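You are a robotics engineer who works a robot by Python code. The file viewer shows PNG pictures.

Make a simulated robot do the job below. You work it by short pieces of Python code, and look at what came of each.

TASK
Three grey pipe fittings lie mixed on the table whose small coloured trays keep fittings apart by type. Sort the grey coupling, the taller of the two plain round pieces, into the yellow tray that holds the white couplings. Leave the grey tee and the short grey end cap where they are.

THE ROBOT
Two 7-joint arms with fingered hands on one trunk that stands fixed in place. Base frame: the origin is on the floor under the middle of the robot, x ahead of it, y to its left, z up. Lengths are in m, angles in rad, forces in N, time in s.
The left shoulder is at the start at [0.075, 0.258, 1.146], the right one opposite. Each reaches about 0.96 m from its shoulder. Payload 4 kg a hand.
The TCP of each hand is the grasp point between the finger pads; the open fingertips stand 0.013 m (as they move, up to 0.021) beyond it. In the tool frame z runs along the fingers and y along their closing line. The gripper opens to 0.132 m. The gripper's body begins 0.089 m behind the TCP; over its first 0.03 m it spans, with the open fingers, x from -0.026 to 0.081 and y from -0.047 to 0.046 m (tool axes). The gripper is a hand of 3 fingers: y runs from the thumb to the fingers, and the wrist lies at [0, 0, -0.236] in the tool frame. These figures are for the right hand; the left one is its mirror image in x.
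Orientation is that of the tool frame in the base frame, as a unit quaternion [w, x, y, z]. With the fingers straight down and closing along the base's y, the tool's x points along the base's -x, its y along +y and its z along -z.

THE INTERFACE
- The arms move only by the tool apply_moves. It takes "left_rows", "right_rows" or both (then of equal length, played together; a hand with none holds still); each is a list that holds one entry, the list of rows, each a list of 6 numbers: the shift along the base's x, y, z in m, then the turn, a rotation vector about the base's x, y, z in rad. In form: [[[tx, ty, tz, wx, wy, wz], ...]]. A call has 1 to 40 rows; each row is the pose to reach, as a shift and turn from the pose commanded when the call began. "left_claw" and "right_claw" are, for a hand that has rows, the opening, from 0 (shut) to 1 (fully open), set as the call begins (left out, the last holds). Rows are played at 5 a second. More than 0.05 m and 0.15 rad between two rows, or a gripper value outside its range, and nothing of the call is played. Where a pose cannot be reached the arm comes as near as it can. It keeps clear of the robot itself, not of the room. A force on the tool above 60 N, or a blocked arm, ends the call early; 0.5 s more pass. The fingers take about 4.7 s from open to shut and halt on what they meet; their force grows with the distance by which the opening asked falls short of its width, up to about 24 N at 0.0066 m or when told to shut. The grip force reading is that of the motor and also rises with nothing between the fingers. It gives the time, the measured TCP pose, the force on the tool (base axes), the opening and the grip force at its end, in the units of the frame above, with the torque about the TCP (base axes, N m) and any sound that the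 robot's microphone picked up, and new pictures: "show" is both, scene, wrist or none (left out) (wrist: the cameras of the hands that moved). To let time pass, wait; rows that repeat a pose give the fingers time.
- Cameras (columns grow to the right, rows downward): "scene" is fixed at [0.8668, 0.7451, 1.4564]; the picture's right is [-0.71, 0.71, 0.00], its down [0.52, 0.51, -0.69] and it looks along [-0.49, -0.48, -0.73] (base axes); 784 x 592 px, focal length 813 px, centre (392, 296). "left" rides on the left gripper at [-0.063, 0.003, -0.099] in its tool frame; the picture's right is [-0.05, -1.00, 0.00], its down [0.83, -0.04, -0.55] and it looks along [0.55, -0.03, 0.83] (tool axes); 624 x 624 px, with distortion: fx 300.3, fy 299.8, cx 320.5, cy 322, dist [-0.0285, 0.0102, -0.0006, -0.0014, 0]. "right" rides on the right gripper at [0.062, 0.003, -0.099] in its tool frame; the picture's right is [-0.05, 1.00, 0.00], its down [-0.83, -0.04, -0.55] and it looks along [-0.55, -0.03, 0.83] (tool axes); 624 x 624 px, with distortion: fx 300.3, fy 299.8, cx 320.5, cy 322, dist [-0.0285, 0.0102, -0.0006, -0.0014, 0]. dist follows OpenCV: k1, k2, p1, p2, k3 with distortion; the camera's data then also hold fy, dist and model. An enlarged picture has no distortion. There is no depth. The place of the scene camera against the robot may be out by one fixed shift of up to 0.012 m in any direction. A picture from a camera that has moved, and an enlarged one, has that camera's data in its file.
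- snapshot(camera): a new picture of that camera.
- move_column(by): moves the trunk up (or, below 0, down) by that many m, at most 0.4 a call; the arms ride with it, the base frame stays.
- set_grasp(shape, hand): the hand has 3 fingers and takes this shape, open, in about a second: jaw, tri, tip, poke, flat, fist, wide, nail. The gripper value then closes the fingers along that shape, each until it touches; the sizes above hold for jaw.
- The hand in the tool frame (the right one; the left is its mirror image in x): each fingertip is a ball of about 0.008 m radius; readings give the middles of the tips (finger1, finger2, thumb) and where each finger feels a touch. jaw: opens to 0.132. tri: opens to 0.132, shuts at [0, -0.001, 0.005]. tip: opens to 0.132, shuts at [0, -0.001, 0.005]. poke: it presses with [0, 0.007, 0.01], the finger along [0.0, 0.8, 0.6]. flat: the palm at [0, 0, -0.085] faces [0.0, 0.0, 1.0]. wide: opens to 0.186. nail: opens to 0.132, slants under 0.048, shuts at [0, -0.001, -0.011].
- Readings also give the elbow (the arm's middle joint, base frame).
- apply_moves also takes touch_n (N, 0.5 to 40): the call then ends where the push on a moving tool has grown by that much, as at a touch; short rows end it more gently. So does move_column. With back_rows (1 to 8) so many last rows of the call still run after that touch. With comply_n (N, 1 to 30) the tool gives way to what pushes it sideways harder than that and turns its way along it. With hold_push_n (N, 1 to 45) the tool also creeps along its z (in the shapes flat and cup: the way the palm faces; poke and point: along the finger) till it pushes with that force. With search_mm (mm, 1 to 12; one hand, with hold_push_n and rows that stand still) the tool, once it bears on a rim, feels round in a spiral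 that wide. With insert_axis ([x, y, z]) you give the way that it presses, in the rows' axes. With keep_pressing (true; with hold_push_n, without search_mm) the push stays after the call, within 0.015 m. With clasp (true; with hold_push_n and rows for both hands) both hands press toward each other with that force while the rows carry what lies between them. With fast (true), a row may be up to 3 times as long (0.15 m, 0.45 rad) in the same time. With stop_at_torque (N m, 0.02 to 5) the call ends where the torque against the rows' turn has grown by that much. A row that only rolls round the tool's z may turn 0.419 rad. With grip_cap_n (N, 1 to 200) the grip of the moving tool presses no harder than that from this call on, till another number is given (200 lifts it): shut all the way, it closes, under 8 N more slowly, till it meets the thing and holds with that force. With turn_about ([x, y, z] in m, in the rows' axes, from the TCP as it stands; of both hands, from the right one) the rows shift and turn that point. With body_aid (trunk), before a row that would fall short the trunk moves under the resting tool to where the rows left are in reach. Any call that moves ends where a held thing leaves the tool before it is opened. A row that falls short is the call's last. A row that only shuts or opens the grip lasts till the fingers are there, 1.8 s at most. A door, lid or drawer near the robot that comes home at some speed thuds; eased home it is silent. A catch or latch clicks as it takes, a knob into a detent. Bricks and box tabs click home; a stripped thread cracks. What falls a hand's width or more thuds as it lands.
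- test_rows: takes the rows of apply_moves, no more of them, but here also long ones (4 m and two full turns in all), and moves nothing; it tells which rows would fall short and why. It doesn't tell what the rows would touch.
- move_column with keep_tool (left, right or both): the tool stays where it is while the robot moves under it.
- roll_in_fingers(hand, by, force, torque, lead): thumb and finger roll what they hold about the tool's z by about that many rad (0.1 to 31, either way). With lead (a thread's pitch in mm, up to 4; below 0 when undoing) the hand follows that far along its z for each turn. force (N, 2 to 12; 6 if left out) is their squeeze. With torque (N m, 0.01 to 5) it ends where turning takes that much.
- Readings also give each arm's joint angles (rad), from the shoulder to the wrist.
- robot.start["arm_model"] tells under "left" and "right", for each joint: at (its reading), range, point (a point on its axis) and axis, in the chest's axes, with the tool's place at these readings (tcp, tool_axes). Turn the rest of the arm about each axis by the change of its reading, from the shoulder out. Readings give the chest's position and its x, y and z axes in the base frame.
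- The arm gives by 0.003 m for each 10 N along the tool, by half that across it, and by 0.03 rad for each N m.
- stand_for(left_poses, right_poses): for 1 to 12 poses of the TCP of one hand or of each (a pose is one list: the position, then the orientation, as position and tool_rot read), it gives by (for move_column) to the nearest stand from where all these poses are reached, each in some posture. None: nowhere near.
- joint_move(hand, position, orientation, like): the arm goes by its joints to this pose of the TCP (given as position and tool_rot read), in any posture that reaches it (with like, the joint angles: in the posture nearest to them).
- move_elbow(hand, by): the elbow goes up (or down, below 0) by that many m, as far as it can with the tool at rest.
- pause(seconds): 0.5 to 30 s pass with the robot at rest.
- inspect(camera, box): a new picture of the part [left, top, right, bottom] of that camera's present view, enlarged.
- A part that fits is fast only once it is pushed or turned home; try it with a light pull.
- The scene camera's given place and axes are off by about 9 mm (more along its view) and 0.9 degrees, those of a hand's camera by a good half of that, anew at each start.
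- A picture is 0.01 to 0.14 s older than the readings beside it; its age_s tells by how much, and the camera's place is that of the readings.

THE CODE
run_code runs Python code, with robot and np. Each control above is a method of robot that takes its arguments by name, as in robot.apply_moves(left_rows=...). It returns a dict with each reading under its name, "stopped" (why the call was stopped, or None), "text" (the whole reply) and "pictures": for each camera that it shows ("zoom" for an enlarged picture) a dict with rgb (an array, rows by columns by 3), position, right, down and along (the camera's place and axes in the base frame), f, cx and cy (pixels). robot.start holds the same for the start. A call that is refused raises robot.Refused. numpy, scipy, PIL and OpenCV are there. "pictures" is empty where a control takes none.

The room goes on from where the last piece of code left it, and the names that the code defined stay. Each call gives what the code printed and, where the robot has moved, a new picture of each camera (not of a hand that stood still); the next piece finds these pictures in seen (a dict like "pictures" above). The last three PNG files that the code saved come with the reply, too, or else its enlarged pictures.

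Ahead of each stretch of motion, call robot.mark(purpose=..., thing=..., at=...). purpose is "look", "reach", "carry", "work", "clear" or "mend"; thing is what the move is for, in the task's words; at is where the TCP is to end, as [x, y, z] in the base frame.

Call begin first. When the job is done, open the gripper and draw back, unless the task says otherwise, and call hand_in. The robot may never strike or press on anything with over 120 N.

Request:
begin()

```text
The code runs in /workdir/runs/start0.
t: 0.0
left_position: [0.3874, 0.4959, 1.0165]
left_tool_rot: [0.0, 0.001, 1.0, -0.001]
left_force: [0.6, 0.4, -0.1]
left_ft_torque: [0.03, 0.0, 0.0]
left_width: 0.1317
left_grip_force: 0.0
left_shape: jaw
left_fingertips: [[-0.0122, 0.0738, 0.0052], [0.0127, 0.074, 0.0055], [-0.0002, -0.0747, 0.0035]]
left_joint angles: [0.773, 2.073, -0.581, 1.969, -1.168, 1.459, -1.475]
left_elbow: [0.0183, 0.5624, 1.2842]
right_position: [0.5592, 0.084, 1.046]
right_tool_rot: [0.0, 0.0, 1.0, -0.001]
right_force: [0.5, -0.2, 0.0]
right_ft_torque: [0.03, -0.02, 0.03]
right_width: 0.1319
right_grip_force: 0.0
right_shape: jaw
right_fingertips: [[0.0121, 0.0736, 0.0046], [-0.0122, 0.0737, 0.0054], [0.0002, -0.0753, 0.0042]]
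right_joint angles: [1.676, 0.037, -1.117, 1.527, 1.443, -2.014, -0.131]
right_elbow: [0.4162, -0.2408, 1.128]
trunk travel left (down, up): [-0.184, 0.278]
chest position: [0.0412, 0.0039, 1.1533]
chest axes: [[0.9798, -0.0005, -0.1999], [0.0, 1.0, -0.0023], [0.1999, 0.0023, 0.9798]]
at 0 s; pictures: scene, right, left
```

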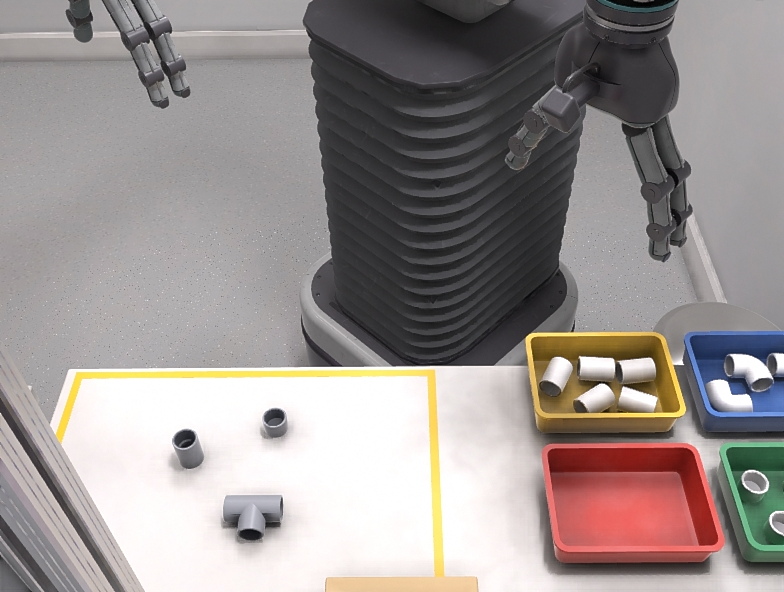

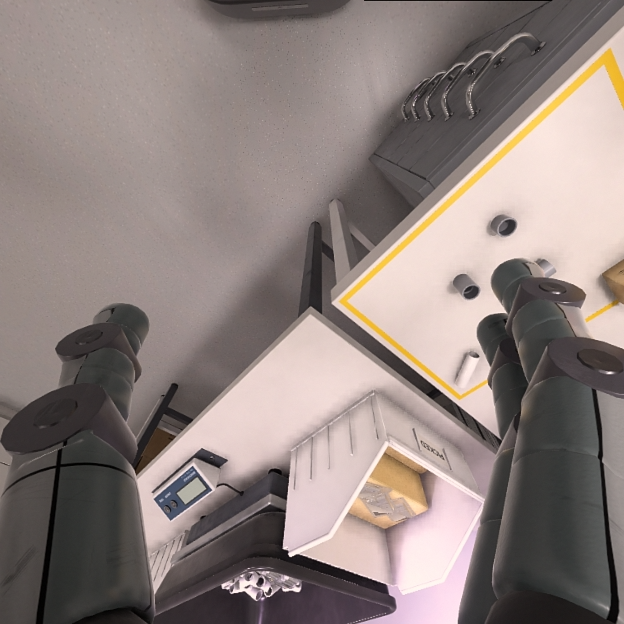

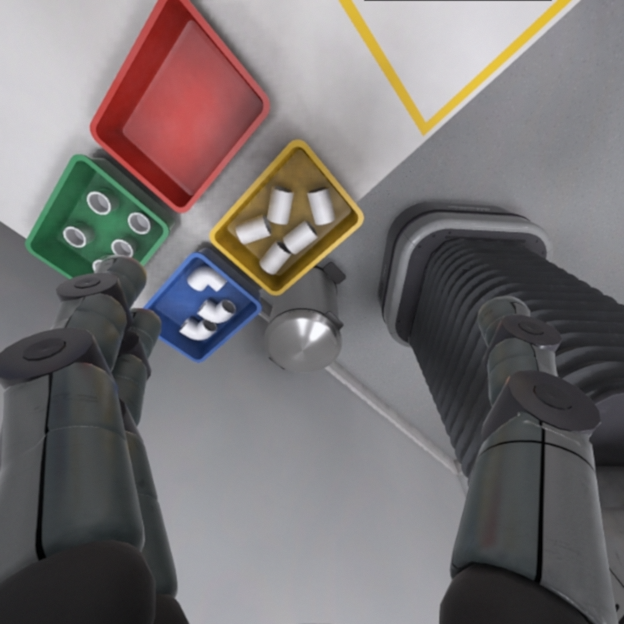

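```python
import cv2
from PIL import Image
S=robot.start
print(S.keys())
for k,p in S['pictures'].items():
    print(k,{a:(b if a!='rgb' else b.shape) for a,b in p.items()})
print(S['arm_model'])
z1=robot.inspect(camera='scene',box=[150,390,320,560])
z2=robot.inspect(camera='right',box=[430,195,570,335])
z3=robot.inspect(camera='scene',box=[510,310,700,450])
for z in (z1,z2,z3):
    print({a:(b if a!='rgb' else b.shape) for a,b in z['pictures']['zoom'].items()})
```

```text
dict_keys(['stopped', 'text', 't', 'left_position', 'left_tool_rot', 'left_force', 'left_ft_torque', 'left_width', 'left_grip_force', 'left_shape', 'left_fingertips', 'left_joint angles', 'left_elbow', 'right_position', 'right_tool_rot', 'right_force', 'right_ft_torque', 'right_width', 'right_grip_force', 'right_shape', 'right_fingertips', 'right_joint angles', 'right_elbow', 'trunk travel left (down, up)', 'chest position', 'chest axes', 'pictures', 'arm_model'])
scene {'position': array([0.8668, 0.7451, 1.4564]), 'right': array([-0.7058,  0.7084,  0.    ]), 'down': array([ 0.5155,  0.5136, -0.6859]), 'along': array([-0.4859, -0.4841, -0.7277]), 'f': 813.3, 'cx': 392.0, 'cy': 296.0, 'age_s': 0.122, 'rgb': (592, 784, 3)}
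right {'position': array([0.4952, 0.0848, 1.1446]), 'right': array([ 0.0526,  0.9987, -0.0017]), 'down': array([ 0.8305, -0.0428,  0.5553]), 'along': array([ 0.5545, -0.0306, -0.8317]), 'f': 300.3, 'cx': 320.5, 'cy': 322.0, 'fy': 299.8, 'dist': array([-0.0285,  0.0102, -0.0006, -0.0014,  0.    ]), 'model': 'radial', 'age_s': 0.034, 'rgb': (624, 624, 3)}
left {'position': array([0.4503, 0.4986, 1.1149]), 'right': array([ 5.150e-02, -9.986e-01, -1.000e-04]), 'down': array([-0.8301, -0.0429,  0.5559]), 'along': array([-0.5552, -0.0286, -0.8312]), 'f': 300.3, 'cx': 320.5, 'cy': 322.0, 'fy': 299.8, 'dist': array([-0.0285,  0.0102, -0.0006, -0.0014,  0.    ]), 'model': 'radial', 'age_s': 0.043, 'rgb': (624, 624, 3)}
{'left': {'at': [0.77318, 2.07293, -0.58189, 1.96786, -1.16693, 1.45857, -1.47463], 'range': [[-1.15192, 2.96706], [-0.40143, 2.56563], [-2.56563, 2.56563], [0.03491, 2.51327], [-2.86234, 2.86234], [-2.00713, 2.00713], [-3.00197, 3.00197]], 'point': [[0.0354, 0.182, 0.0007], [0.0354, 0.2555, 0.0009], [0.001, 0.3447, 0.036], [-0.0499, 0.5612, 0.1257], [0.0698, 0.5786, 0.1495], [0.3147, 0.4898, 0.1709], [0.3259, 0.49, 0.117]], 'axis': [[0.0005, -1.0, -0.0023], [0.7131, -0.0013, 0.7011], [0.3378, -0.8757, -0.3451], [0.1213, 0.4041, -0.9066], [-0.9914, 0.0948, -0.0904], [0.0931, 0.9954, 0.0228], [-0.2025, -0.0035, 0.9793]], 'slides': [False, False, False, False, False, False, False], 'tcp': [0.3626, 0.4906, -0.0606], 'tool_axes': [[-0.9793, -0.0003, -0.2025], [-0.001, 1.0, 0.0034], [0.2025, 0.0035, -0.9793]]}, 'right': {'at': [1.67534, 0.03613, -1.11631, 1.52734, 1.44391, -2.01341, -0.13055], 'range': [[-1.15192, 2.96706], [-0.40143, 2.56563], [-2.56563, 2.56563], [0.03491, 2.51327], [-2.86234, 2.86234], [-2.00713, 2.00713], [-3.00197, 3.00197]], 'point': [[0.0356, -0.1873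, -0.0002], [0.0356, -0.2609, -0.0003], [0.1368, -0.2645, 0.0107], [0.3725, -0.2448, 0.0503], [0.4071, -0.1406, 0.1062], [0.4774, 0.0775, 0.2323], [0.4885, 0.0777, 0.1785]], 'axis': [[0.0005, -1.0, -0.0023], [0.1081, 0.0023, -0.9941], [0.9935, -0.0359, 0.108], [-0.1127, -0.4408, 0.8905], [0.0276, 0.8945, 0.4462], [0.971, -0.1301, 0.2007], [0.2028, 0.0034, -0.9792]], 'slides': [False, False, False, False, False, False, False], 'tcp': [0.5253, 0.0783, 0.0009], 'tool_axes': [[-0.9792, -0.0001, -0.2028], [-0.0008, 1.0, 0.0033], [0.2028, 0.0034, -0.9792]]}}
{'position': array([0.8668, 0.7451, 1.4564]), 'right': array([-0.7058,  0.7084,  0.    ]), 'down': array([ 0.5155,  0.5136, -0.6859]), 'along': array([-0.4859, -0.4841, -0.7277]), 'f': 2832.0, 'cx': 938.7, 'cy': -327.3, 'age_s': 0.122, 'rgb': (592, 784, 3)}
{'position': array([0.4952, 0.0848, 1.1446]), 'right': array([ 0.0526,  0.9987, -0.0017]), 'down': array([ 0.8305, -0.0428,  0.5553]), 'along': array([ 0.5545, -0.0306, -0.8317]), 'f': 1295.0, 'cx': -474.9, 'cy': 562.3, 'age_s': 0.034, 'rgb': (624, 624, 3)}
{'position': array([0.8668, 0.7451, 1.4564]), 'right': array([-0.7058,  0.7084,  0.    ]), 'down': array([ 0.5155,  0.5136, -0.6859]), 'along': array([-0.4859, -0.4841, -0.7277]), 'f': 3355.7, 'cx': -486.9, 'cy': -50.6, 'age_s': 0.122, 'rgb': (592, 784, 3)}
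at 0 s; pictures: 002_zoom.png, 003_zoom.png, 004_zoom.png
```

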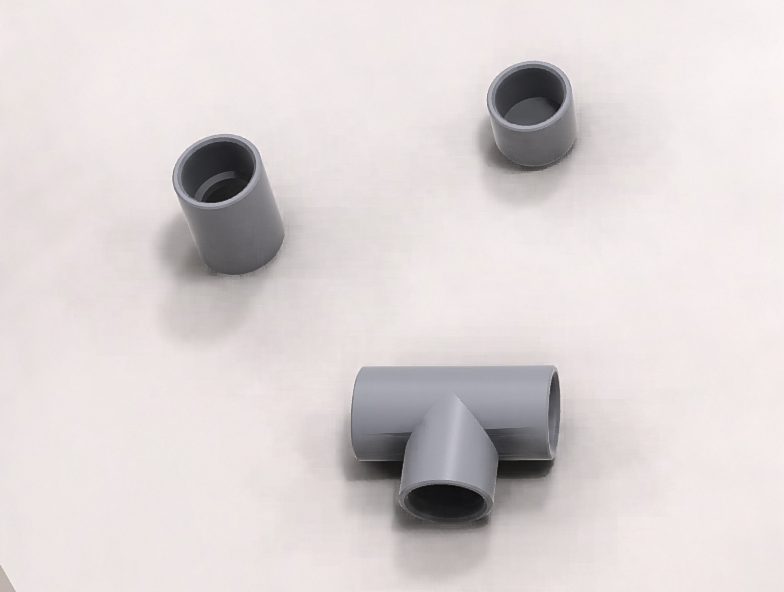

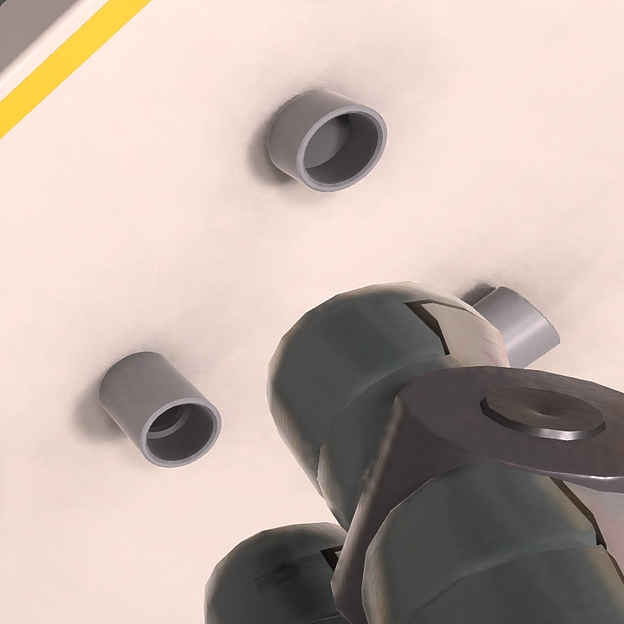

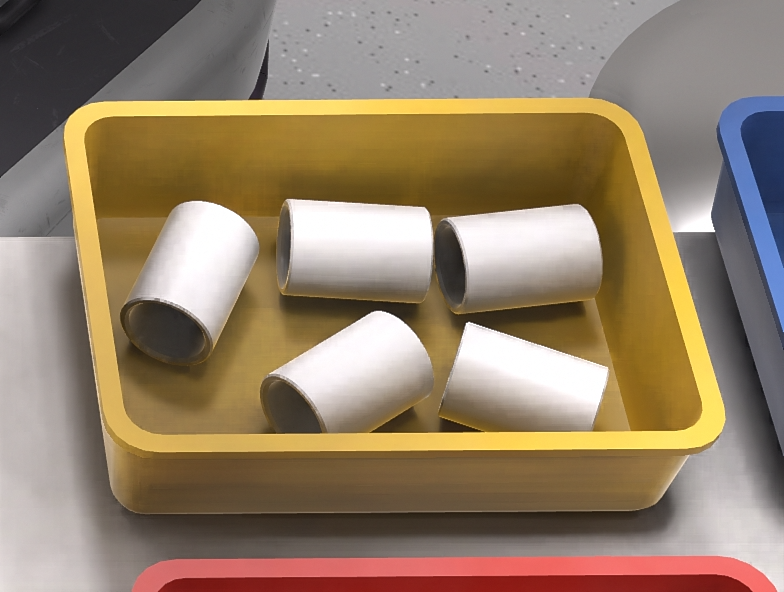

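```python
def ray(p,u,v):
    if 'dist' in p and p.get('dist') is not None:
        K=np.array([[p['f'],0,p['cx']],[0,p.get('fy',p['f']),p['cy']],[0,0,1]])
        x,y=cv2.undistortPoints(np.array([[[u,v]]],float),K,np.array(p['dist']))[0,0]
    else:
        x=(u-p['cx'])/p['f'];y=(v-p['cy'])/p['f']
    d=x*np.array(p['right'])+y*np.array(p['down'])+np.array(p['along'])
    return np.array(p['position']),d/np.linalg.norm(d)
def tri(*rs):
    A=np.zeros((3,3));b=np.zeros(3)
    for o,d in rs:
        M=np.eye(3)-np.outer(d,d);A+=M;b+=M@o
    x=np.linalg.solve(A,b)
    return x.round(4),[round(float(np.linalg.norm(np.cross(x-o,d))),4) for o,d in rs]
def onz(r,z):
    o,d=r;return o+d*(z-o[2])/d[2]
def proj(p,X):
    X=np.array(X,float)-p['position']
    c=np.array([X@p['right'],X@p['down'],X@p['along']])
    if 'dist' in p:
        K=np.array([[p['f'],0,p['cx']],[0,p.get('fy',p['f']),p['cy']],[0,0,1]])
        return cv2.projectPoints(c[None],np.zeros(3),np.zeros(3),K,np.array(p['dist']))[0][0,0]
    return np.array([p['cx']+p['f']*c[0]/c[2],p['cy']+p['f']*c[1]/c[2]])
Z1,Z2,Z3=[z['pictures']['zoom'] for z in (z1,z2,z3)]
P=S['pictures']
print('coupling top',tri(ray(Z1,217,171),ray(Z2,181,432)))
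print('cap top',tri(ray(Z1,530,96),ray(Z2,342,148)))
print('tape corner L',tri(ray(P['scene'],79,375),ray(P['right'],342,300)))
print('table corner',tri(ray(P['scene'],69,369),ray(P['right'],331,300)))
print('tape corner R',tri(ray(P['scene'],432,374),ray(P['right'],607,55),ray(P['left'],424,129)))
print('tape corner R s-l',tri(ray(P['scene'],432,374),ray(P['left'],424,129)))
print('tape corner R r-l',tri(ray(P['right'],607,55),ray(P['left'],424,129)))
z4=robot.inspect(camera='left',box=[200,130,375,305])
Z4=z4['pictures']['zoom']
z5=robot.inspect(camera='scene',box=[0,300,390,592])
z6=robot.inspect(camera='right',box=[320,20,624,420])
```

```text
coupling top (array([0.6973, 0.284 , 0.7784]), [0.0033, 0.0033])
cap top (array([0.6136, 0.318 , 0.7633]), [0.0036, 0.0036])
tape corner L (array([0.7213, 0.107 , 0.7426]), [0.0032, 0.0032])
table corner (array([0.7234, 0.0895, 0.7393]), [0.0021, 0.0021])
tape corner R (array([0.4484, 0.3859, 0.7407]), [0.0057, 0.0039, 0.0042])
tape corner R s-l (array([0.4516, 0.3932, 0.7573]), [0.0005, 0.0005])
tape corner R r-l (array([0.4506, 0.3868, 0.7339]), [0.0009, 0.0009])
at 0 s; pictures: 005_zoom.png, 006_zoom.png, 007_zoom.png
```

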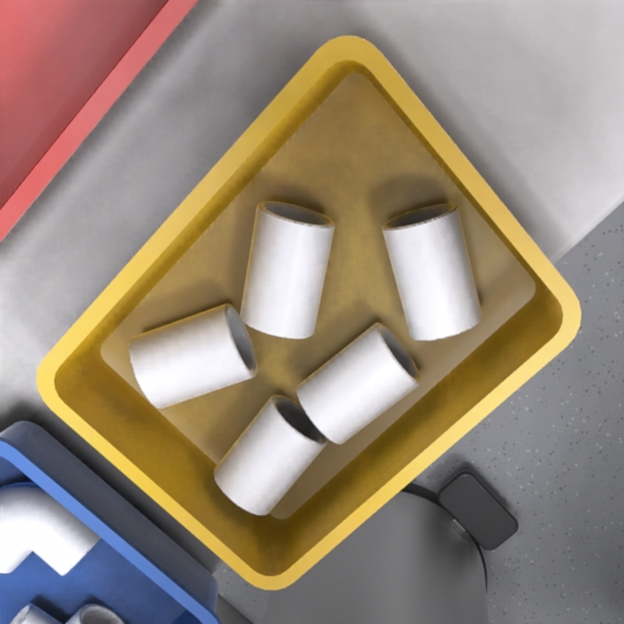

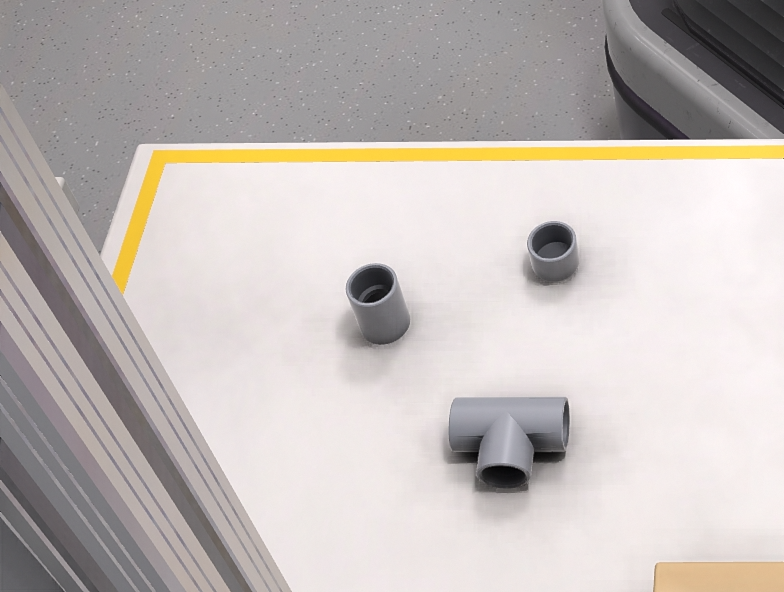

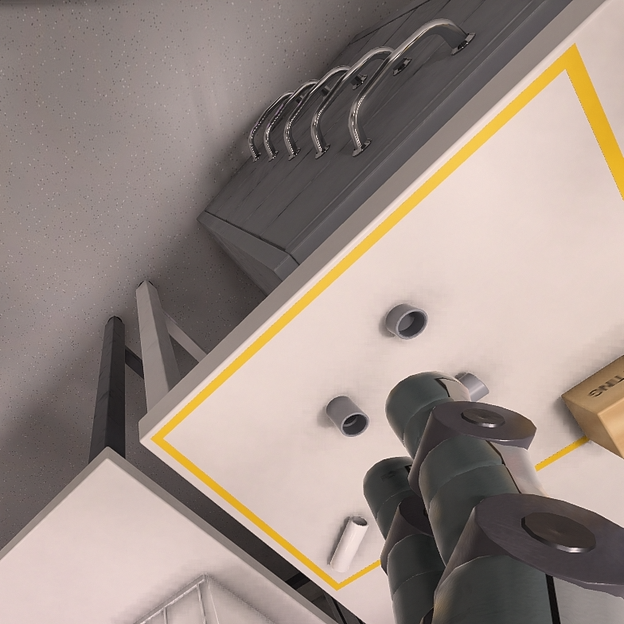

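```python
za=robot.inspect(camera='scene',box=[470,0,730,280])
zb=robot.inspect(camera='scene',box=[50,0,220,128])
zc=robot.inspect(camera='left',box=[330,0,590,200])
ZA,ZB,ZC=[z['pictures']['zoom'] for z in (za,zb,zc)]
Z5=z5['pictures']['zoom'];Z6=z6['pictures']['zoom']
from scipy.spatial.transform import Rotation as Rot
def R_of(q): return Rot.from_quat([q[1],q[2],q[3],q[0]])
for h,Z in (('left',ZA),('right',ZB)):
    for t in S[h+'_fingertips']:
        X=np.array(S[h+'_position'])+R_of(S[h+'_tool_rot']).apply(t)
        print(h,X.round(4),proj(Z,X).round(1),proj(P[h],X).round(1))
# tray outer corners (mid of the rounded arc)
for n,a,b in (('near-left',(112,443),(348,36)),('far-left',(72,108),(581,315)),('far-right',(628,106),(272,590)),('near-right',(718,440),(37,378))):
    print(n,tri(ray(Z3,*a),ray(Z4,*b)))
```

```text
left [0.3997 0.5697 1.0112] [510.5 556.9] [125.3 272.3]
left [0.3748 0.5699 1.0109] [547.2 525. ] [143.1 326. ]
left [0.3875 0.4212 1.0131] [218.  361.6] [501.2 319.3]
right [0.5471 0.1576 1.0413] [613.9 446. ] [519.5 276.1]
right [0.5714 0.1577 1.0405] [511.3 499.2] [500.9 327.4]
right [0.559  0.0087 1.042 ] [163.5 192. ] [144.8 320.1]
near-left (array([0.4366, 0.5189, 0.7915]), [0.0002, 0.0002])
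far-left (array([0.3723, 0.452 , 0.8066]), [0.001, 0.001])
far-right (array([0.2674, 0.547 , 0.7954]), [0.0058, 0.0058])
near-right (array([0.3369, 0.6182, 0.7895]), [0.0047, 0.0047])
at 0 s; pictures: 008_zoom.png, 009_zoom.png, 010_zoom.png
```

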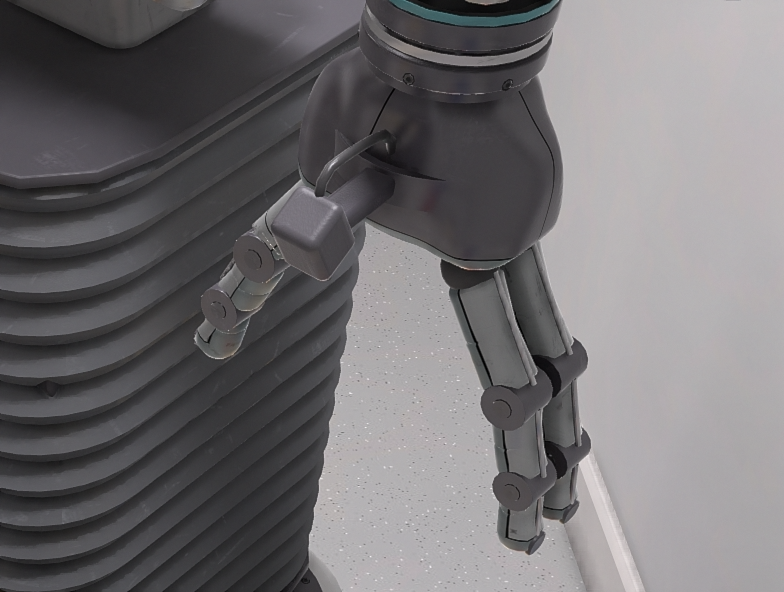

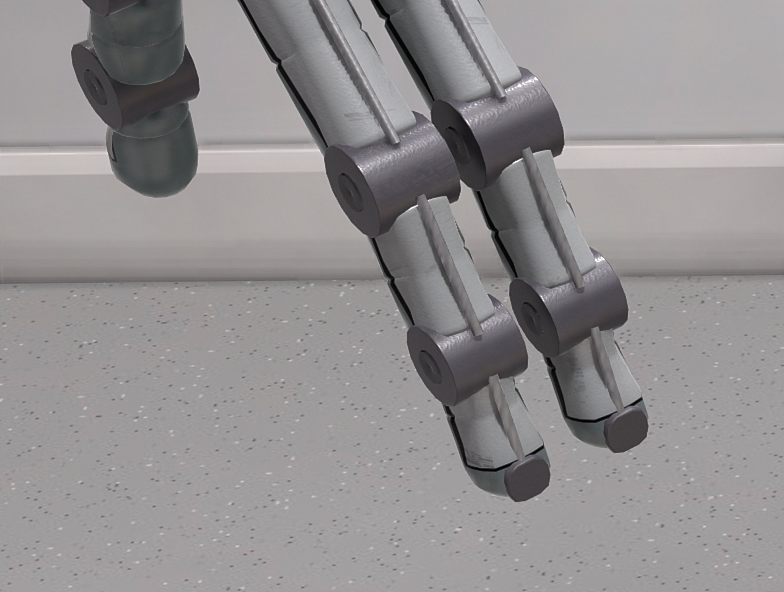

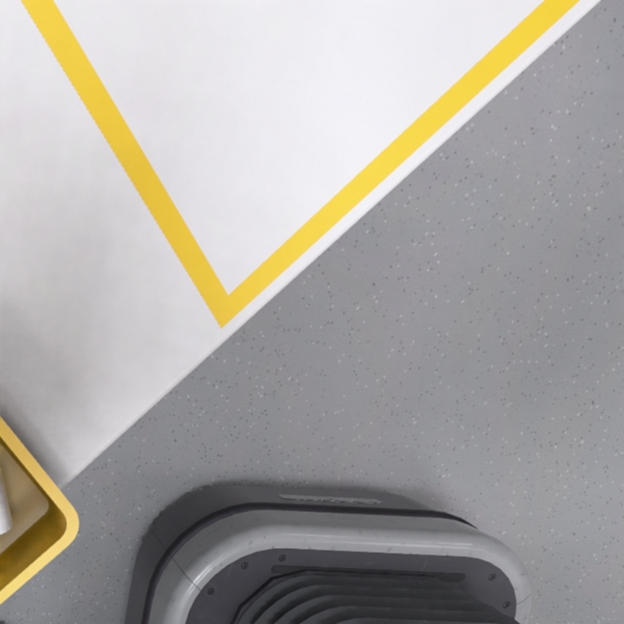

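```python
zd=robot.inspect(camera='left',box=[80,240,200,360])
ze=robot.inspect(camera='left',box=[450,270,570,390])
zf=robot.inspect(camera='right',box=[60,270,180,390])
ZD,ZE,ZF=[z['pictures']['zoom'] for z in (zd,ze,zf)]
for h,Zs in (('left',(ZD,ZD,ZE)),('right',(Z2,Z2,ZF))):
    for t,Z in zip(S[h+'_fingertips'],Zs):
        X=np.array(S[h+'_position'])+R_of(S[h+'_tool_rot']).apply(t)
        print(h,X.round(4),proj(Z,X).round(1),Z['f'])
```

```text
left [0.3997 0.5697 1.0112] [237.1 169.4] 1529.8
left [0.3748 0.5699 1.0109] [330.1 446. ] 1529.8
left [0.3875 0.4212 1.0131] [263.4 256.7] 1509.1
right [0.5471 0.1576 1.0413] [395.3 362. ] 1295.0
right [0.5714 0.1577 1.0405] [312.3 586.1] 1295.0
right [0.559  0.0087 1.042 ] [442.  260.2] 1524.5
at 0 s; pictures: 011_zoom.png, 012_zoom.png, 013_zoom.png
```

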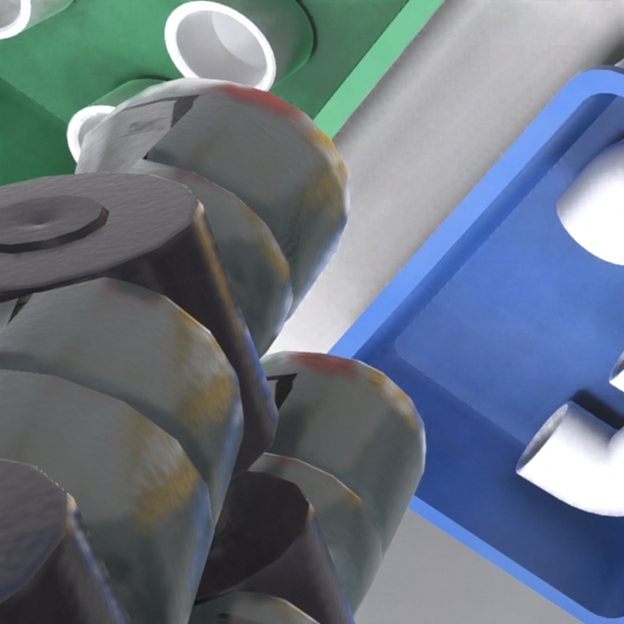

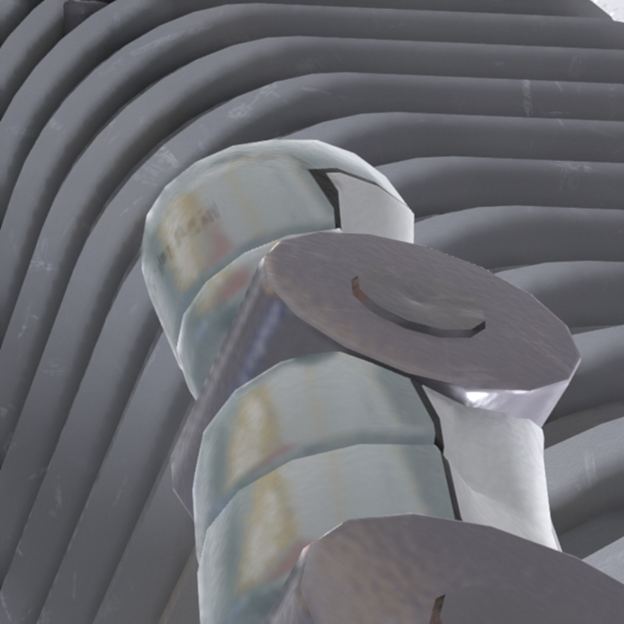

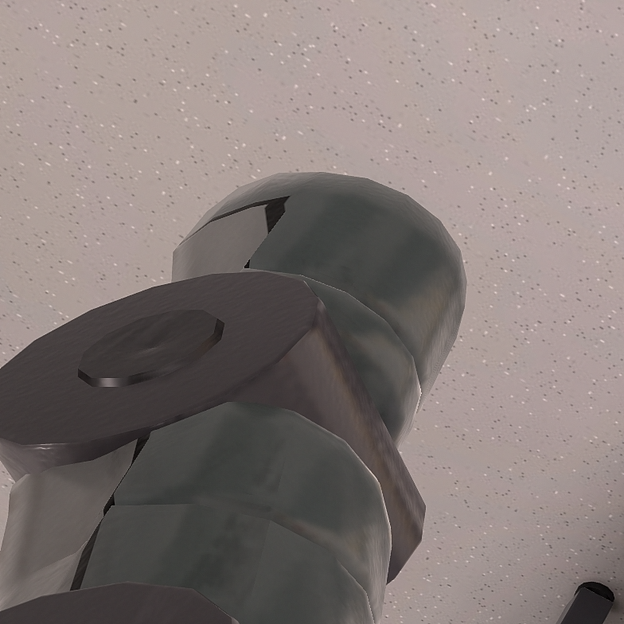

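```python
from scipy.optimize import least_squares
def corr(p,e):
    # e: error in camera axes (shift, rotvec)
    M=np.array([p['right'],p['down'],p['along']]).T
    q=dict(p);q['position']=p['position']+M@e[:3]
    M2=M@Rot.from_rotvec(e[3:]).as_matrix()
    q['right'],q['down'],q['along']=M2.T
    return q
def tips(r,h): return [np.array(r[h+'_position'])+R_of(r[h+'_tool_rot']).apply(t) for t in r[h+'_fingertips']]
fixed={}
for h in ('left','right'):
    for i,X in enumerate(tips(S,h)): fixed[h[0]+str(i)]=X
# (cam, picture, point, uv, sigma in m at the point)
obs=[('s',ZA,'l0',(519,533),.001),('s',ZA,'l1',(556,503),.001),('s',ZA,'l2',(219,339),.001),
('s',ZB,'r0',(601,408),.001),('s',ZB,'r1',(503,458),.001),('s',ZB,'r2',(154,156),.001),
('l',ZD,'l0',(218,188),.001),('l',ZD,'l1',(315,447),.001),('l',ZE,'l2',(277,247),.001),
('r',Z2,'r0',(388,382),.001),('r',Z2,'r1',(305,610),.001),('r',ZF,'r2',(322,290),.001),
('s',Z1,'ctop',(217,171),.0005),('r',Z2,'ctop',(181,432),.0005),
('s',Z1,'cap',(530,96),.0005),('r',Z2,'cap',(342,148),.0005),
('s',Z5,'T_Lo',(154,150.5),.0007),('r',Z6,'T_Lo',(151,439),.0007),
('s',Z5,'T_Li',(164.5,163.5),.0007),('r',Z6,'T_Li',(164,439),.0007),
('s',P['scene'],'T_Ro',(435.5,370.3),.001),('r',Z6,'T_Ro',(575,43),.0007),('l',ZC,'T_Ro',(221,327),.0007),
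('s',P['scene'],'T_Ri',(428,376.5),.001),('r',Z6,'T_Ri',(567,69),.0007),('l',ZC,'T_Ri',(228,294),.0007),
('s',Z3,'Y0',(112,441),.0015),('l',Z4,'Y0',(348,36),.0015),
('s',Z3,'Y1',(73,109),.0015),('l',Z4,'Y1',(581,315),.0015),
('s',Z3,'Y2',(622,105),.0015),('l',Z4,'Y2',(272,590),.0015),
('s',Z3,'Y3',(717,438),.0015),('l',Z4,'Y3',(37,378),.0015)]
def BA(obs):
    names=sorted({o[2] for o in obs if o[2] not in fixed})
    x0=np.concatenate([np.zeros(18),[0.74,0.79]]+[tri(*[ray(o[1],*o[3]) for o in obs if o[2]==n])[0] for n in names])
    ci={'s':0,'l':6,'r':12}
    def f(x):
        pts=dict(fixed);pts.update({n:x[20+3*i:23+3*i] for i,n in enumerate(names)})
        r=[]
        for c,p,n,uv,s in obs:
            q=corr(p,x[ci[c]:ci[c]+6]);d=(pts[n]-q['position'])@q['along']
            r+=list((proj(q,pts[n])-uv)*d/p['f']/s)
        for n in names:
            if n.startswith('T_'): r.append((pts[n][2]-x[18])/.0003)
            if n.startswith('Y'): r.append((pts[n][2]-x[19])/.0005)
        r+=list(x[:3]/.008)+list(x[3:6]/.01)+list(x[6:9]/.0035)+list(x[9:12]/.006)+list(x[12:15]/.0035)+list(x[15:18]/.006)
        return np.array(r)
    s=least_squares(f,x0)
    x=s.x;sd=np.sqrt(np.diag(np.linalg.inv(s.jac.T@s.jac)))
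    print('cost',s.cost,'table',x[18].round(4),sd[18].round(4),'rim',x[19].round(4))
    for i,n in enumerate(names): print(n,x[20+3*i:23+3*i].round(4),sd[20+3*i:23+3*i].round(4))
    for i,o in enumerate(obs):
        if np.abs(s.fun[2*i:2*i+2]).max()>1.5: print('res',o[0],o[2],s.fun[2*i:2*i+2].round(1))
    E={c:x[i:i+6] for c,i in ci.items()};print({c:e.round(4) for c,e in E.items()})
    return E,{n:x[20+3*i:23+3*i] for i,n in enumerate(names)},x[18],x[19]
E,pts,zt,zr=BA(obs)
def top(p,z,cx,cy,half,n=800):
    xs=np.linspace(cx+half,cx-half,n);ys=np.linspace(cy+half,cy-half,n)
    X=np.stack(list(np.meshgrid(xs,ys,indexing='ij'))+[np.full((n,n),z)],-1)-p['position']
    u=p['cx']+p['f']*(X@p['right'])/(X@p['along']);v=p['cy']+p['f']*(X@p['down'])/(X@p['along'])
    im=cv2.remap(np.ascontiguousarray(p['rgb']),u.astype('f4'),v.astype('f4'),cv2.INTER_LINEAR)
    px=lambda x,y:(int(round((cy+half-y)/(2*half)*(n-1))),int(round((cx+half-x)/(2*half)*(n-1))))
    for g in np.arange(0,1,0.02):
        if abs(g-cx)<half: cv2.line(im,px(g,cy+half),px(g,cy-half),(0,120,255),1);cv2.putText(im,'%.2f'%g,px(g,cy+half),0,.4,(255,0,0))
        if abs(g-cy)<half: cv2.line(im,px(cx+half,g),px(cx-half,g),(0,120,255),1);cv2.putText(im,'%.2f'%g,px(cx+half-.004,g),0,.4,(255,0,0))
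    return im,px
im,px=top(corr(Z4,E['l']),zt+0.017,0.35,0.53,0.1)
for i in range(4): cv2.line(im,px(*pts['Y%d'%i][:2]),px(*pts['Y%d'%((i+1)%4)][:2]),(255,0,255),1)
Image.fromarray(im).save('top.png')
q=corr(Z1,E['s']);c=pts['ctop']
print('diam',np.linalg.norm(onz(ray(q,173,176),c[2])-onz(ray(q,262,166),c[2])))
print('tee',onz(ray(q,455,412),zt+.014),'base near edge',onz(ray(q,232,274),zt))
```

```text
cost 11.300384467064728 table 0.7384 0.0018 rim 0.7779
T_Li [0.7246 0.1192 0.7385] [0.0013 0.0015 0.0019]
T_Lo [0.724  0.1065 0.7384] [0.0014 0.0016 0.0019]
T_Ri [0.4564 0.3872 0.7385] [0.0012 0.0011 0.0019]
T_Ro [0.4439 0.3869 0.7384] [0.0012 0.0011 0.0019]
Y0 [0.4361 0.5178 0.7779] [0.0015 0.0013 0.0027]
Y1 [0.3638 0.4459 0.778 ] [0.0019 0.0015 0.0028]
Y2 [0.2621 0.546  0.7779] [0.0025 0.0015 0.0028]
Y3 [0.3361 0.6189 0.7779] [0.0021 0.0015 0.0027]
cap [0.6154 0.3216 0.7584] [0.001  0.0011 0.0018]
ctop [0.6987 0.2876 0.7734] [0.0011 0.0012 0.0018]
{'s': array([ 0.006 ,  0.0018,  0.0068, -0.0078, -0.0096,  0.0064]), 'l': array([ 0.0004, -0.0003,  0.0013, -0.0015, -0.001 ,  0.0041]), 'r': array([ 0.004 , -0.0015,  0.006 ,  0.0077,  0.0048,  0.0007])}
diam 0.024737961680477996
tee [0.69307049 0.38320385 0.7524357 ] base near edge [0.70762546 0.29581465 0.7384357 ]
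at 0 s; pictures: top.png
```

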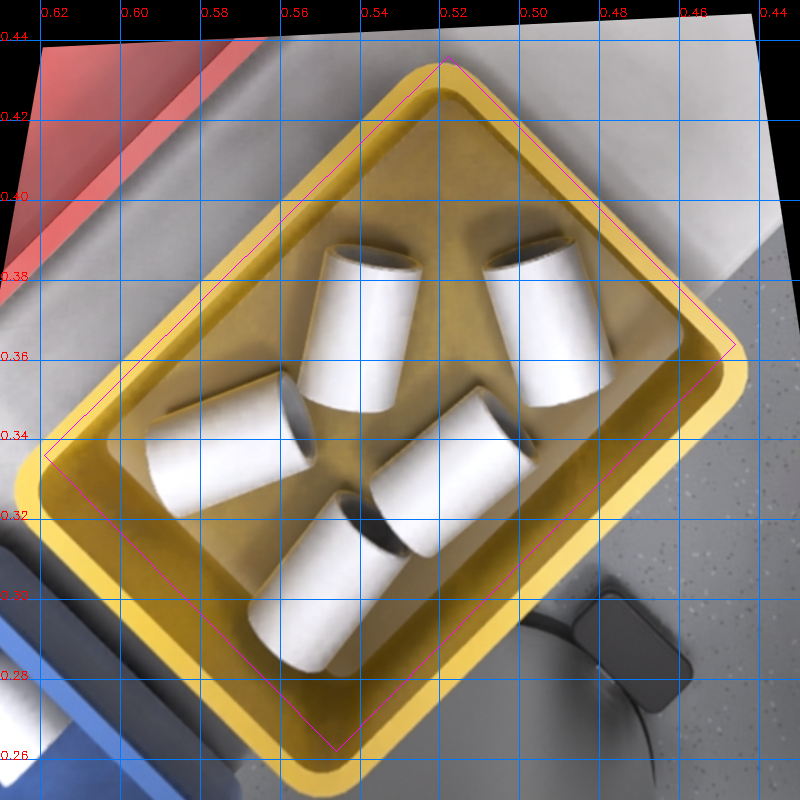

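```python
zg=robot.inspect(camera='left',box=[246,132,350,236]);ZG=zg['pictures']['zoom']
q=corr(ZG,E['l'])
ims=[]
for z in (zr,zt+0.0155,zt+0.003):
    im,px=top(q,z,0.39,0.518,0.05,n=700);ims.append(im)
for i,im in enumerate(ims): Image.fromarray(im).save('t%d.png'%i)
```

```text
at 0 s; pictures: t0.png, t1.png, t2.png
```

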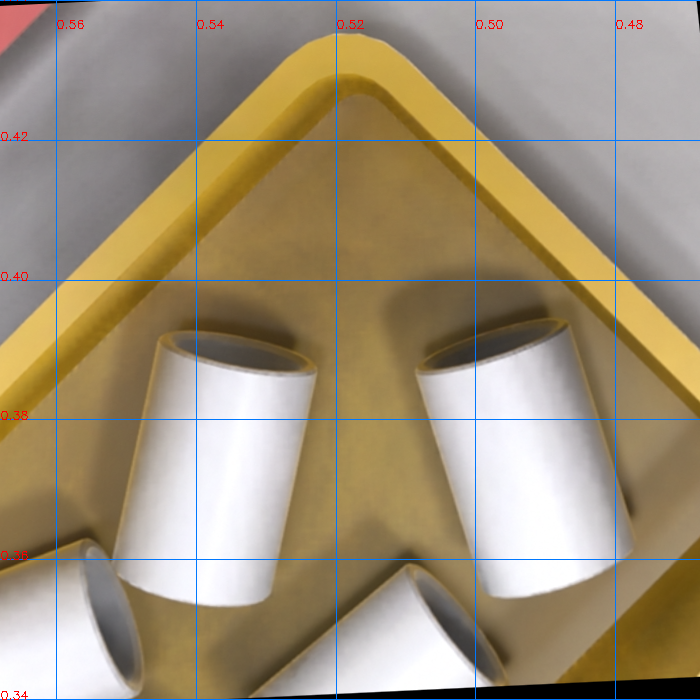

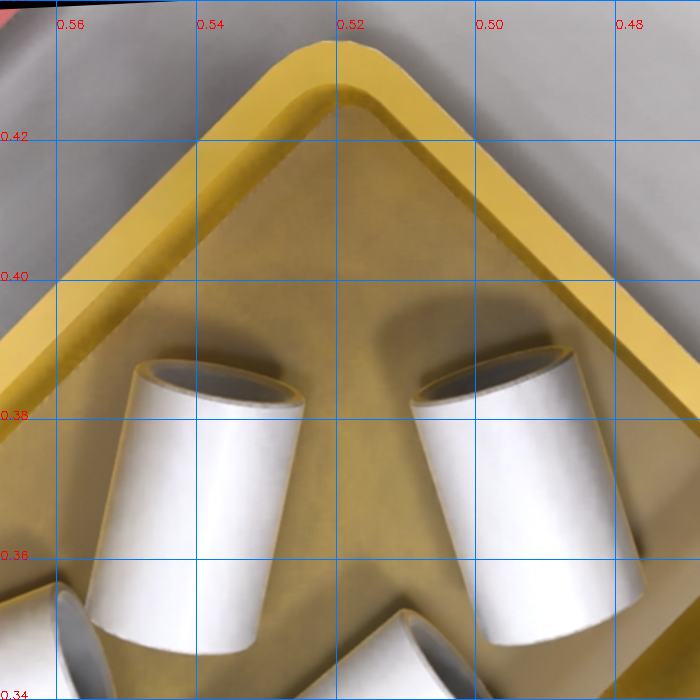

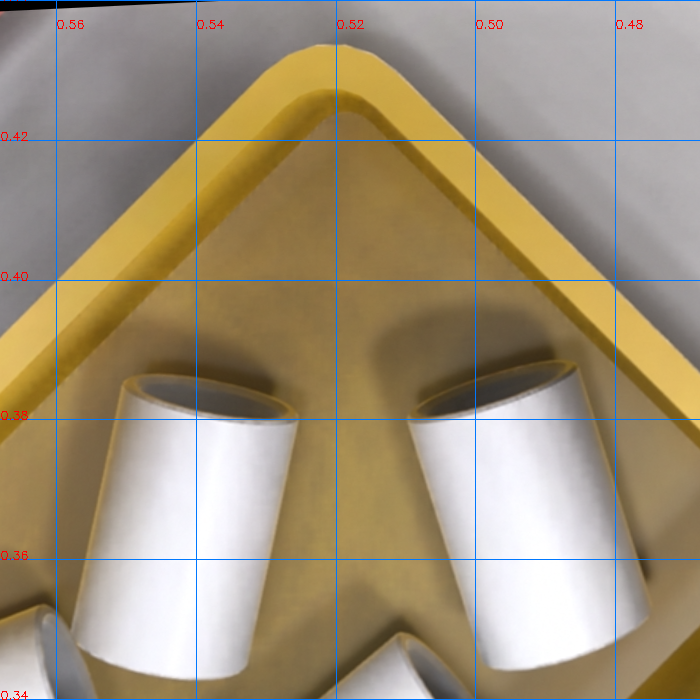

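```python
print('box',tri(ray(corr(Z5,E['s']),655,564),ray(corr(Z6,E['r']),590,437)), onz(ray(corr(Z6,E['r']),562,396),zt))
R0=R_of(S['left_tool_rot']);p0=np.array(S['left_position'])
Rdown=R_of([0,0,1,0])
def Ryaw(d): return Rot.from_euler('z',d,degrees=True)*Rdown
def q_of(R): q=R.as_quat();return [q[3],q[0],q[1],q[2]]
def row(p,R,p0,R0): return [float(v) for v in list(np.array(p)-p0)+list((R*R0.inv()).as_rotvec())]
for y in (0,45,90):
    rows=[row([0.6987,0.2876,0.83],Ryaw(y),p0,R0),row([0.6987,0.2876,0.775],Ryaw(y),p0,R0),row([0.6987,0.2876,0.85],Ryaw(y),p0,R0),row([0.397,0.518,0.85],Ryaw(90),p0,R0),row([0.397,0.518,0.78],Ryaw(90),p0,R0)]
    print(y,robot.test_rows(left_rows=[rows])['text'])
```

```text
box (array([0.7064, 0.4924, 0.7887]), [0.0085, 0.0085]) [0.69765171 0.49609558 0.7384357 ]
0 every row is in reach
left fingertips at the last pose, as now bent (base frame): [[0.322, 0.528, 0.777], [0.322, 0.504, 0.777], [0.471, 0.517, 0.777]]
45 every row is in reach
left fingertips at the last pose, as now bent (base frame): [[0.322, 0.528, 0.777], [0.322, 0.504, 0.777], [0.471, 0.517, 0.777]]
90 every row is in reach
left fingertips at the last pose, as now bent (base frame): [[0.322, 0.528, 0.777], [0.322, 0.504, 0.777], [0.471, 0.517, 0.777]]
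at 0 s; pictures: scene
```

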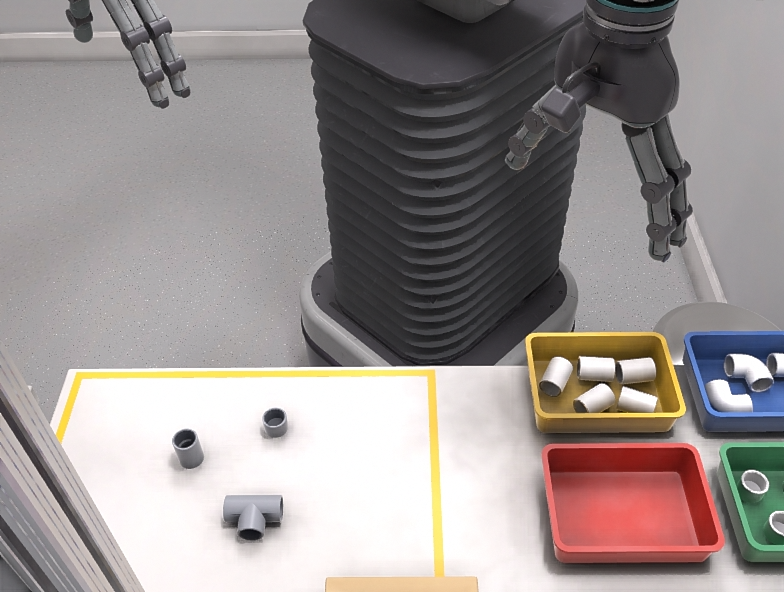

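```python
cmd={'p':p0.copy(),'R':R0}
def path(ctrl,R1,n,ease=True):
    # Bezier from the commanded pose through control points, eased along its length
    C=np.array([cmd['p']]+[list(c) for c in ctrl],float)
    ts=np.linspace(0,1,400);from math import comb
    k=len(C)-1
    B=sum(comb(k,i)*((1-ts)**(k-i)*ts**i)[:,None]*C[i] for i in range(k+1))
    L=np.r_[0,np.cumsum(np.linalg.norm(np.diff(B,axis=0),axis=1))];L=L/L[-1]
    w=(R1*cmd['R'].inv()).as_rotvec();rows=[]
    for i in range(1,n+1):
        s=i/n
        if ease: s=0.5-0.5*np.cos(np.pi*s)
        p=np.array([np.interp(s,L,B[:,j]) for j in range(3)])
        rows.append([float(v) for v in list(p-cmd['p'])+list(w*s)])
    return rows
def play(rows,**kw):
    r=robot.apply_moves(left_rows=[rows],**kw)
    if r['stopped'] is None:
        cmd['p']=cmd['p']+np.array(rows[-1][:3]);cmd['R']=Rot.from_rotvec(rows[-1][3:])*cmd['R']
    else:
        cmd['p']=np.array(r['left_position']);cmd['R']=R_of(r['left_tool_rot'])
    print(r['text']);return r
goal=[0.6987,0.2876,0.815]
rows=path([[0.6987,0.2876,0.96],goal],Ryaw(30),17)
robot.mark(purpose='reach',thing='grey coupling',at=[0.6987,0.2876,0.775])
r1=play(rows,left_claw=0.36,show='both')
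```

```text
t: 6.3
left_position: [0.6967, 0.2852, 0.8189]
left_tool_rot: [-0.002, -0.259, 0.966, 0.001]
left_force: [-0.3, 0.4, 0.0]
left_ft_torque: [-0.03, 0.02, -0.02]
left_width: 0.0473
left_grip_force: 0.0
left_shape: jaw
left_fingertips: [[-0.0124, 0.0314, 0.0067], [0.0118, 0.0322, 0.0062], [-0.0002, -0.0324, 0.0041]]
left_joint angles: [1.576, 0.668, -1.457, 1.026, -1.7, 1.487, -0.693]
left_elbow: [0.3581, 0.4426, 1.0933]
right_position: [0.5591, 0.0837, 1.046]
right_tool_rot: [-0.001, 0.0, 1.0, -0.001]
right_force: [-1.3, -0.5, -0.2]
right_ft_torque: [0.0, -0.01, 0.01]
right_width: 0.1319
right_grip_force: 0.0
right_shape: jaw
right_fingertips: [[0.0121, 0.0736, 0.0046], [-0.0122, 0.0737, 0.0054], [0.0002, -0.0753, 0.0042]]
right_joint angles: [1.676, 0.035, -1.117, 1.531, 1.445, -2.016, -0.126]
right_elbow: [0.4167, -0.2436, 1.1304]
left joints allow a turn about the tool's z of: [2.269, -3.665]
trunk travel left (down, up): [-0.184, 0.278]
chest position: [0.0427, 0.0023, 1.1534]
chest axes: [[0.9795, -0.0003, -0.2012], [0.0, 1.0, -0.0015], [0.2012, 0.0015, 0.9795]]
at 6 s; pictures: scene, left
```

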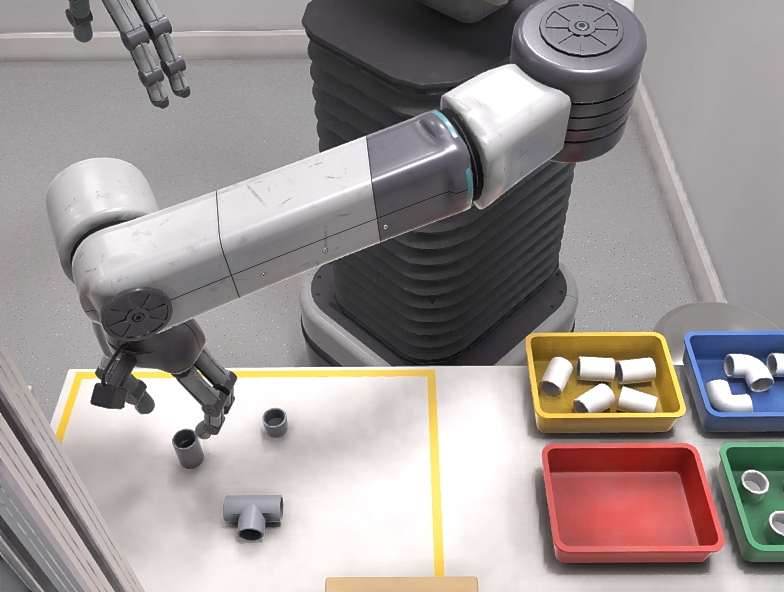

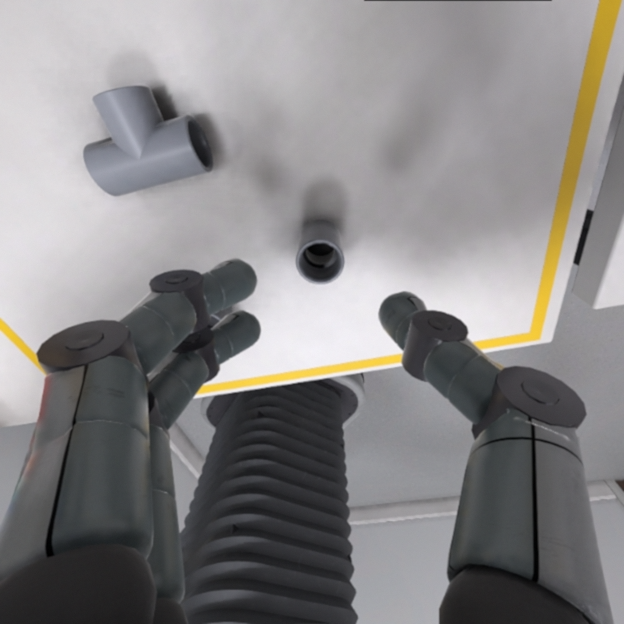

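```python
P1=dict(seen)
print({a:b for a,b in seen['left'].items() if a!='rgb'})
print({a:b for a,b in r1['pictures']['left'].items() if a!='rgb'})
zh=robot.inspect(camera='left',box=[268,200,372,304]);ZH=zh['pictures']['zoom'];print(zh['text'])
print({a:b for a,b in ZH.items() if a!='rgb'})
zi=robot.inspect(camera='left',box=[480,280,584,384]);ZI=zi['pictures']['zoom']
zj=robot.inspect(camera='scene',box=[80,330,280,480]);ZJ=zj['pictures']['zoom']
print(proj(corr(ZH,E['l']),pts['ctop']),proj(corr(ZI,E['l']),pts['T_Li']),proj(corr(ZI,E['l']),pts['T_Lo']))
print([proj(corr(ZJ,E['s']),X) for X in tips(r1,'left')])
```

```text
{'position': array([0.7514, 0.3196, 0.9157]), 'right': array([ 0.5447, -0.8386, -0.0055]), 'down': array([-0.6944, -0.4546,  0.5577]), 'along': array([-0.4702, -0.3   , -0.83  ]), 'f': 300.3, 'cx': 320.5, 'cy': 322.0, 'fy': 299.8, 'dist': array([-0.0285,  0.0102, -0.0006, -0.0014,  0.    ]), 'model': 'radial', 'age_s': 0.043}
{'position': array([0.7514, 0.3196, 0.9157]), 'right': array([ 0.5447, -0.8386, -0.0055]), 'down': array([-0.6944, -0.4546,  0.5577]), 'along': array([-0.4702, -0.3   , -0.83  ]), 'f': 300.3, 'cx': 320.5, 'cy': 322.0, 'fy': 299.8, 'dist': array([-0.0285,  0.0102, -0.0006, -0.0014,  0.    ]), 'model': 'radial', 'age_s': 0.043}
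5.95 times; it has an f, cx and cy of its own
{'position': array([0.7514, 0.3196, 0.9157]), 'right': array([ 0.5447, -0.8386, -0.0055]), 'down': array([-0.6944, -0.4546,  0.5577]), 'along': array([-0.4702, -0.3   , -0.83  ]), 'f': 1787.7, 'cx': 314.1, 'cy': 731.1, 'age_s': 0.043}
[296.35442419 397.94279385] [295.28303283 332.67713293] [352.65843954 379.03976561]
[array([478.73873389, 399.63979421]), array([522.48713667, 317.08357542]), array([255.01129576, 296.98704931])]
at 6 s; pictures: 021_zoom.png, 022_zoom.png, 023_zoom.png
```

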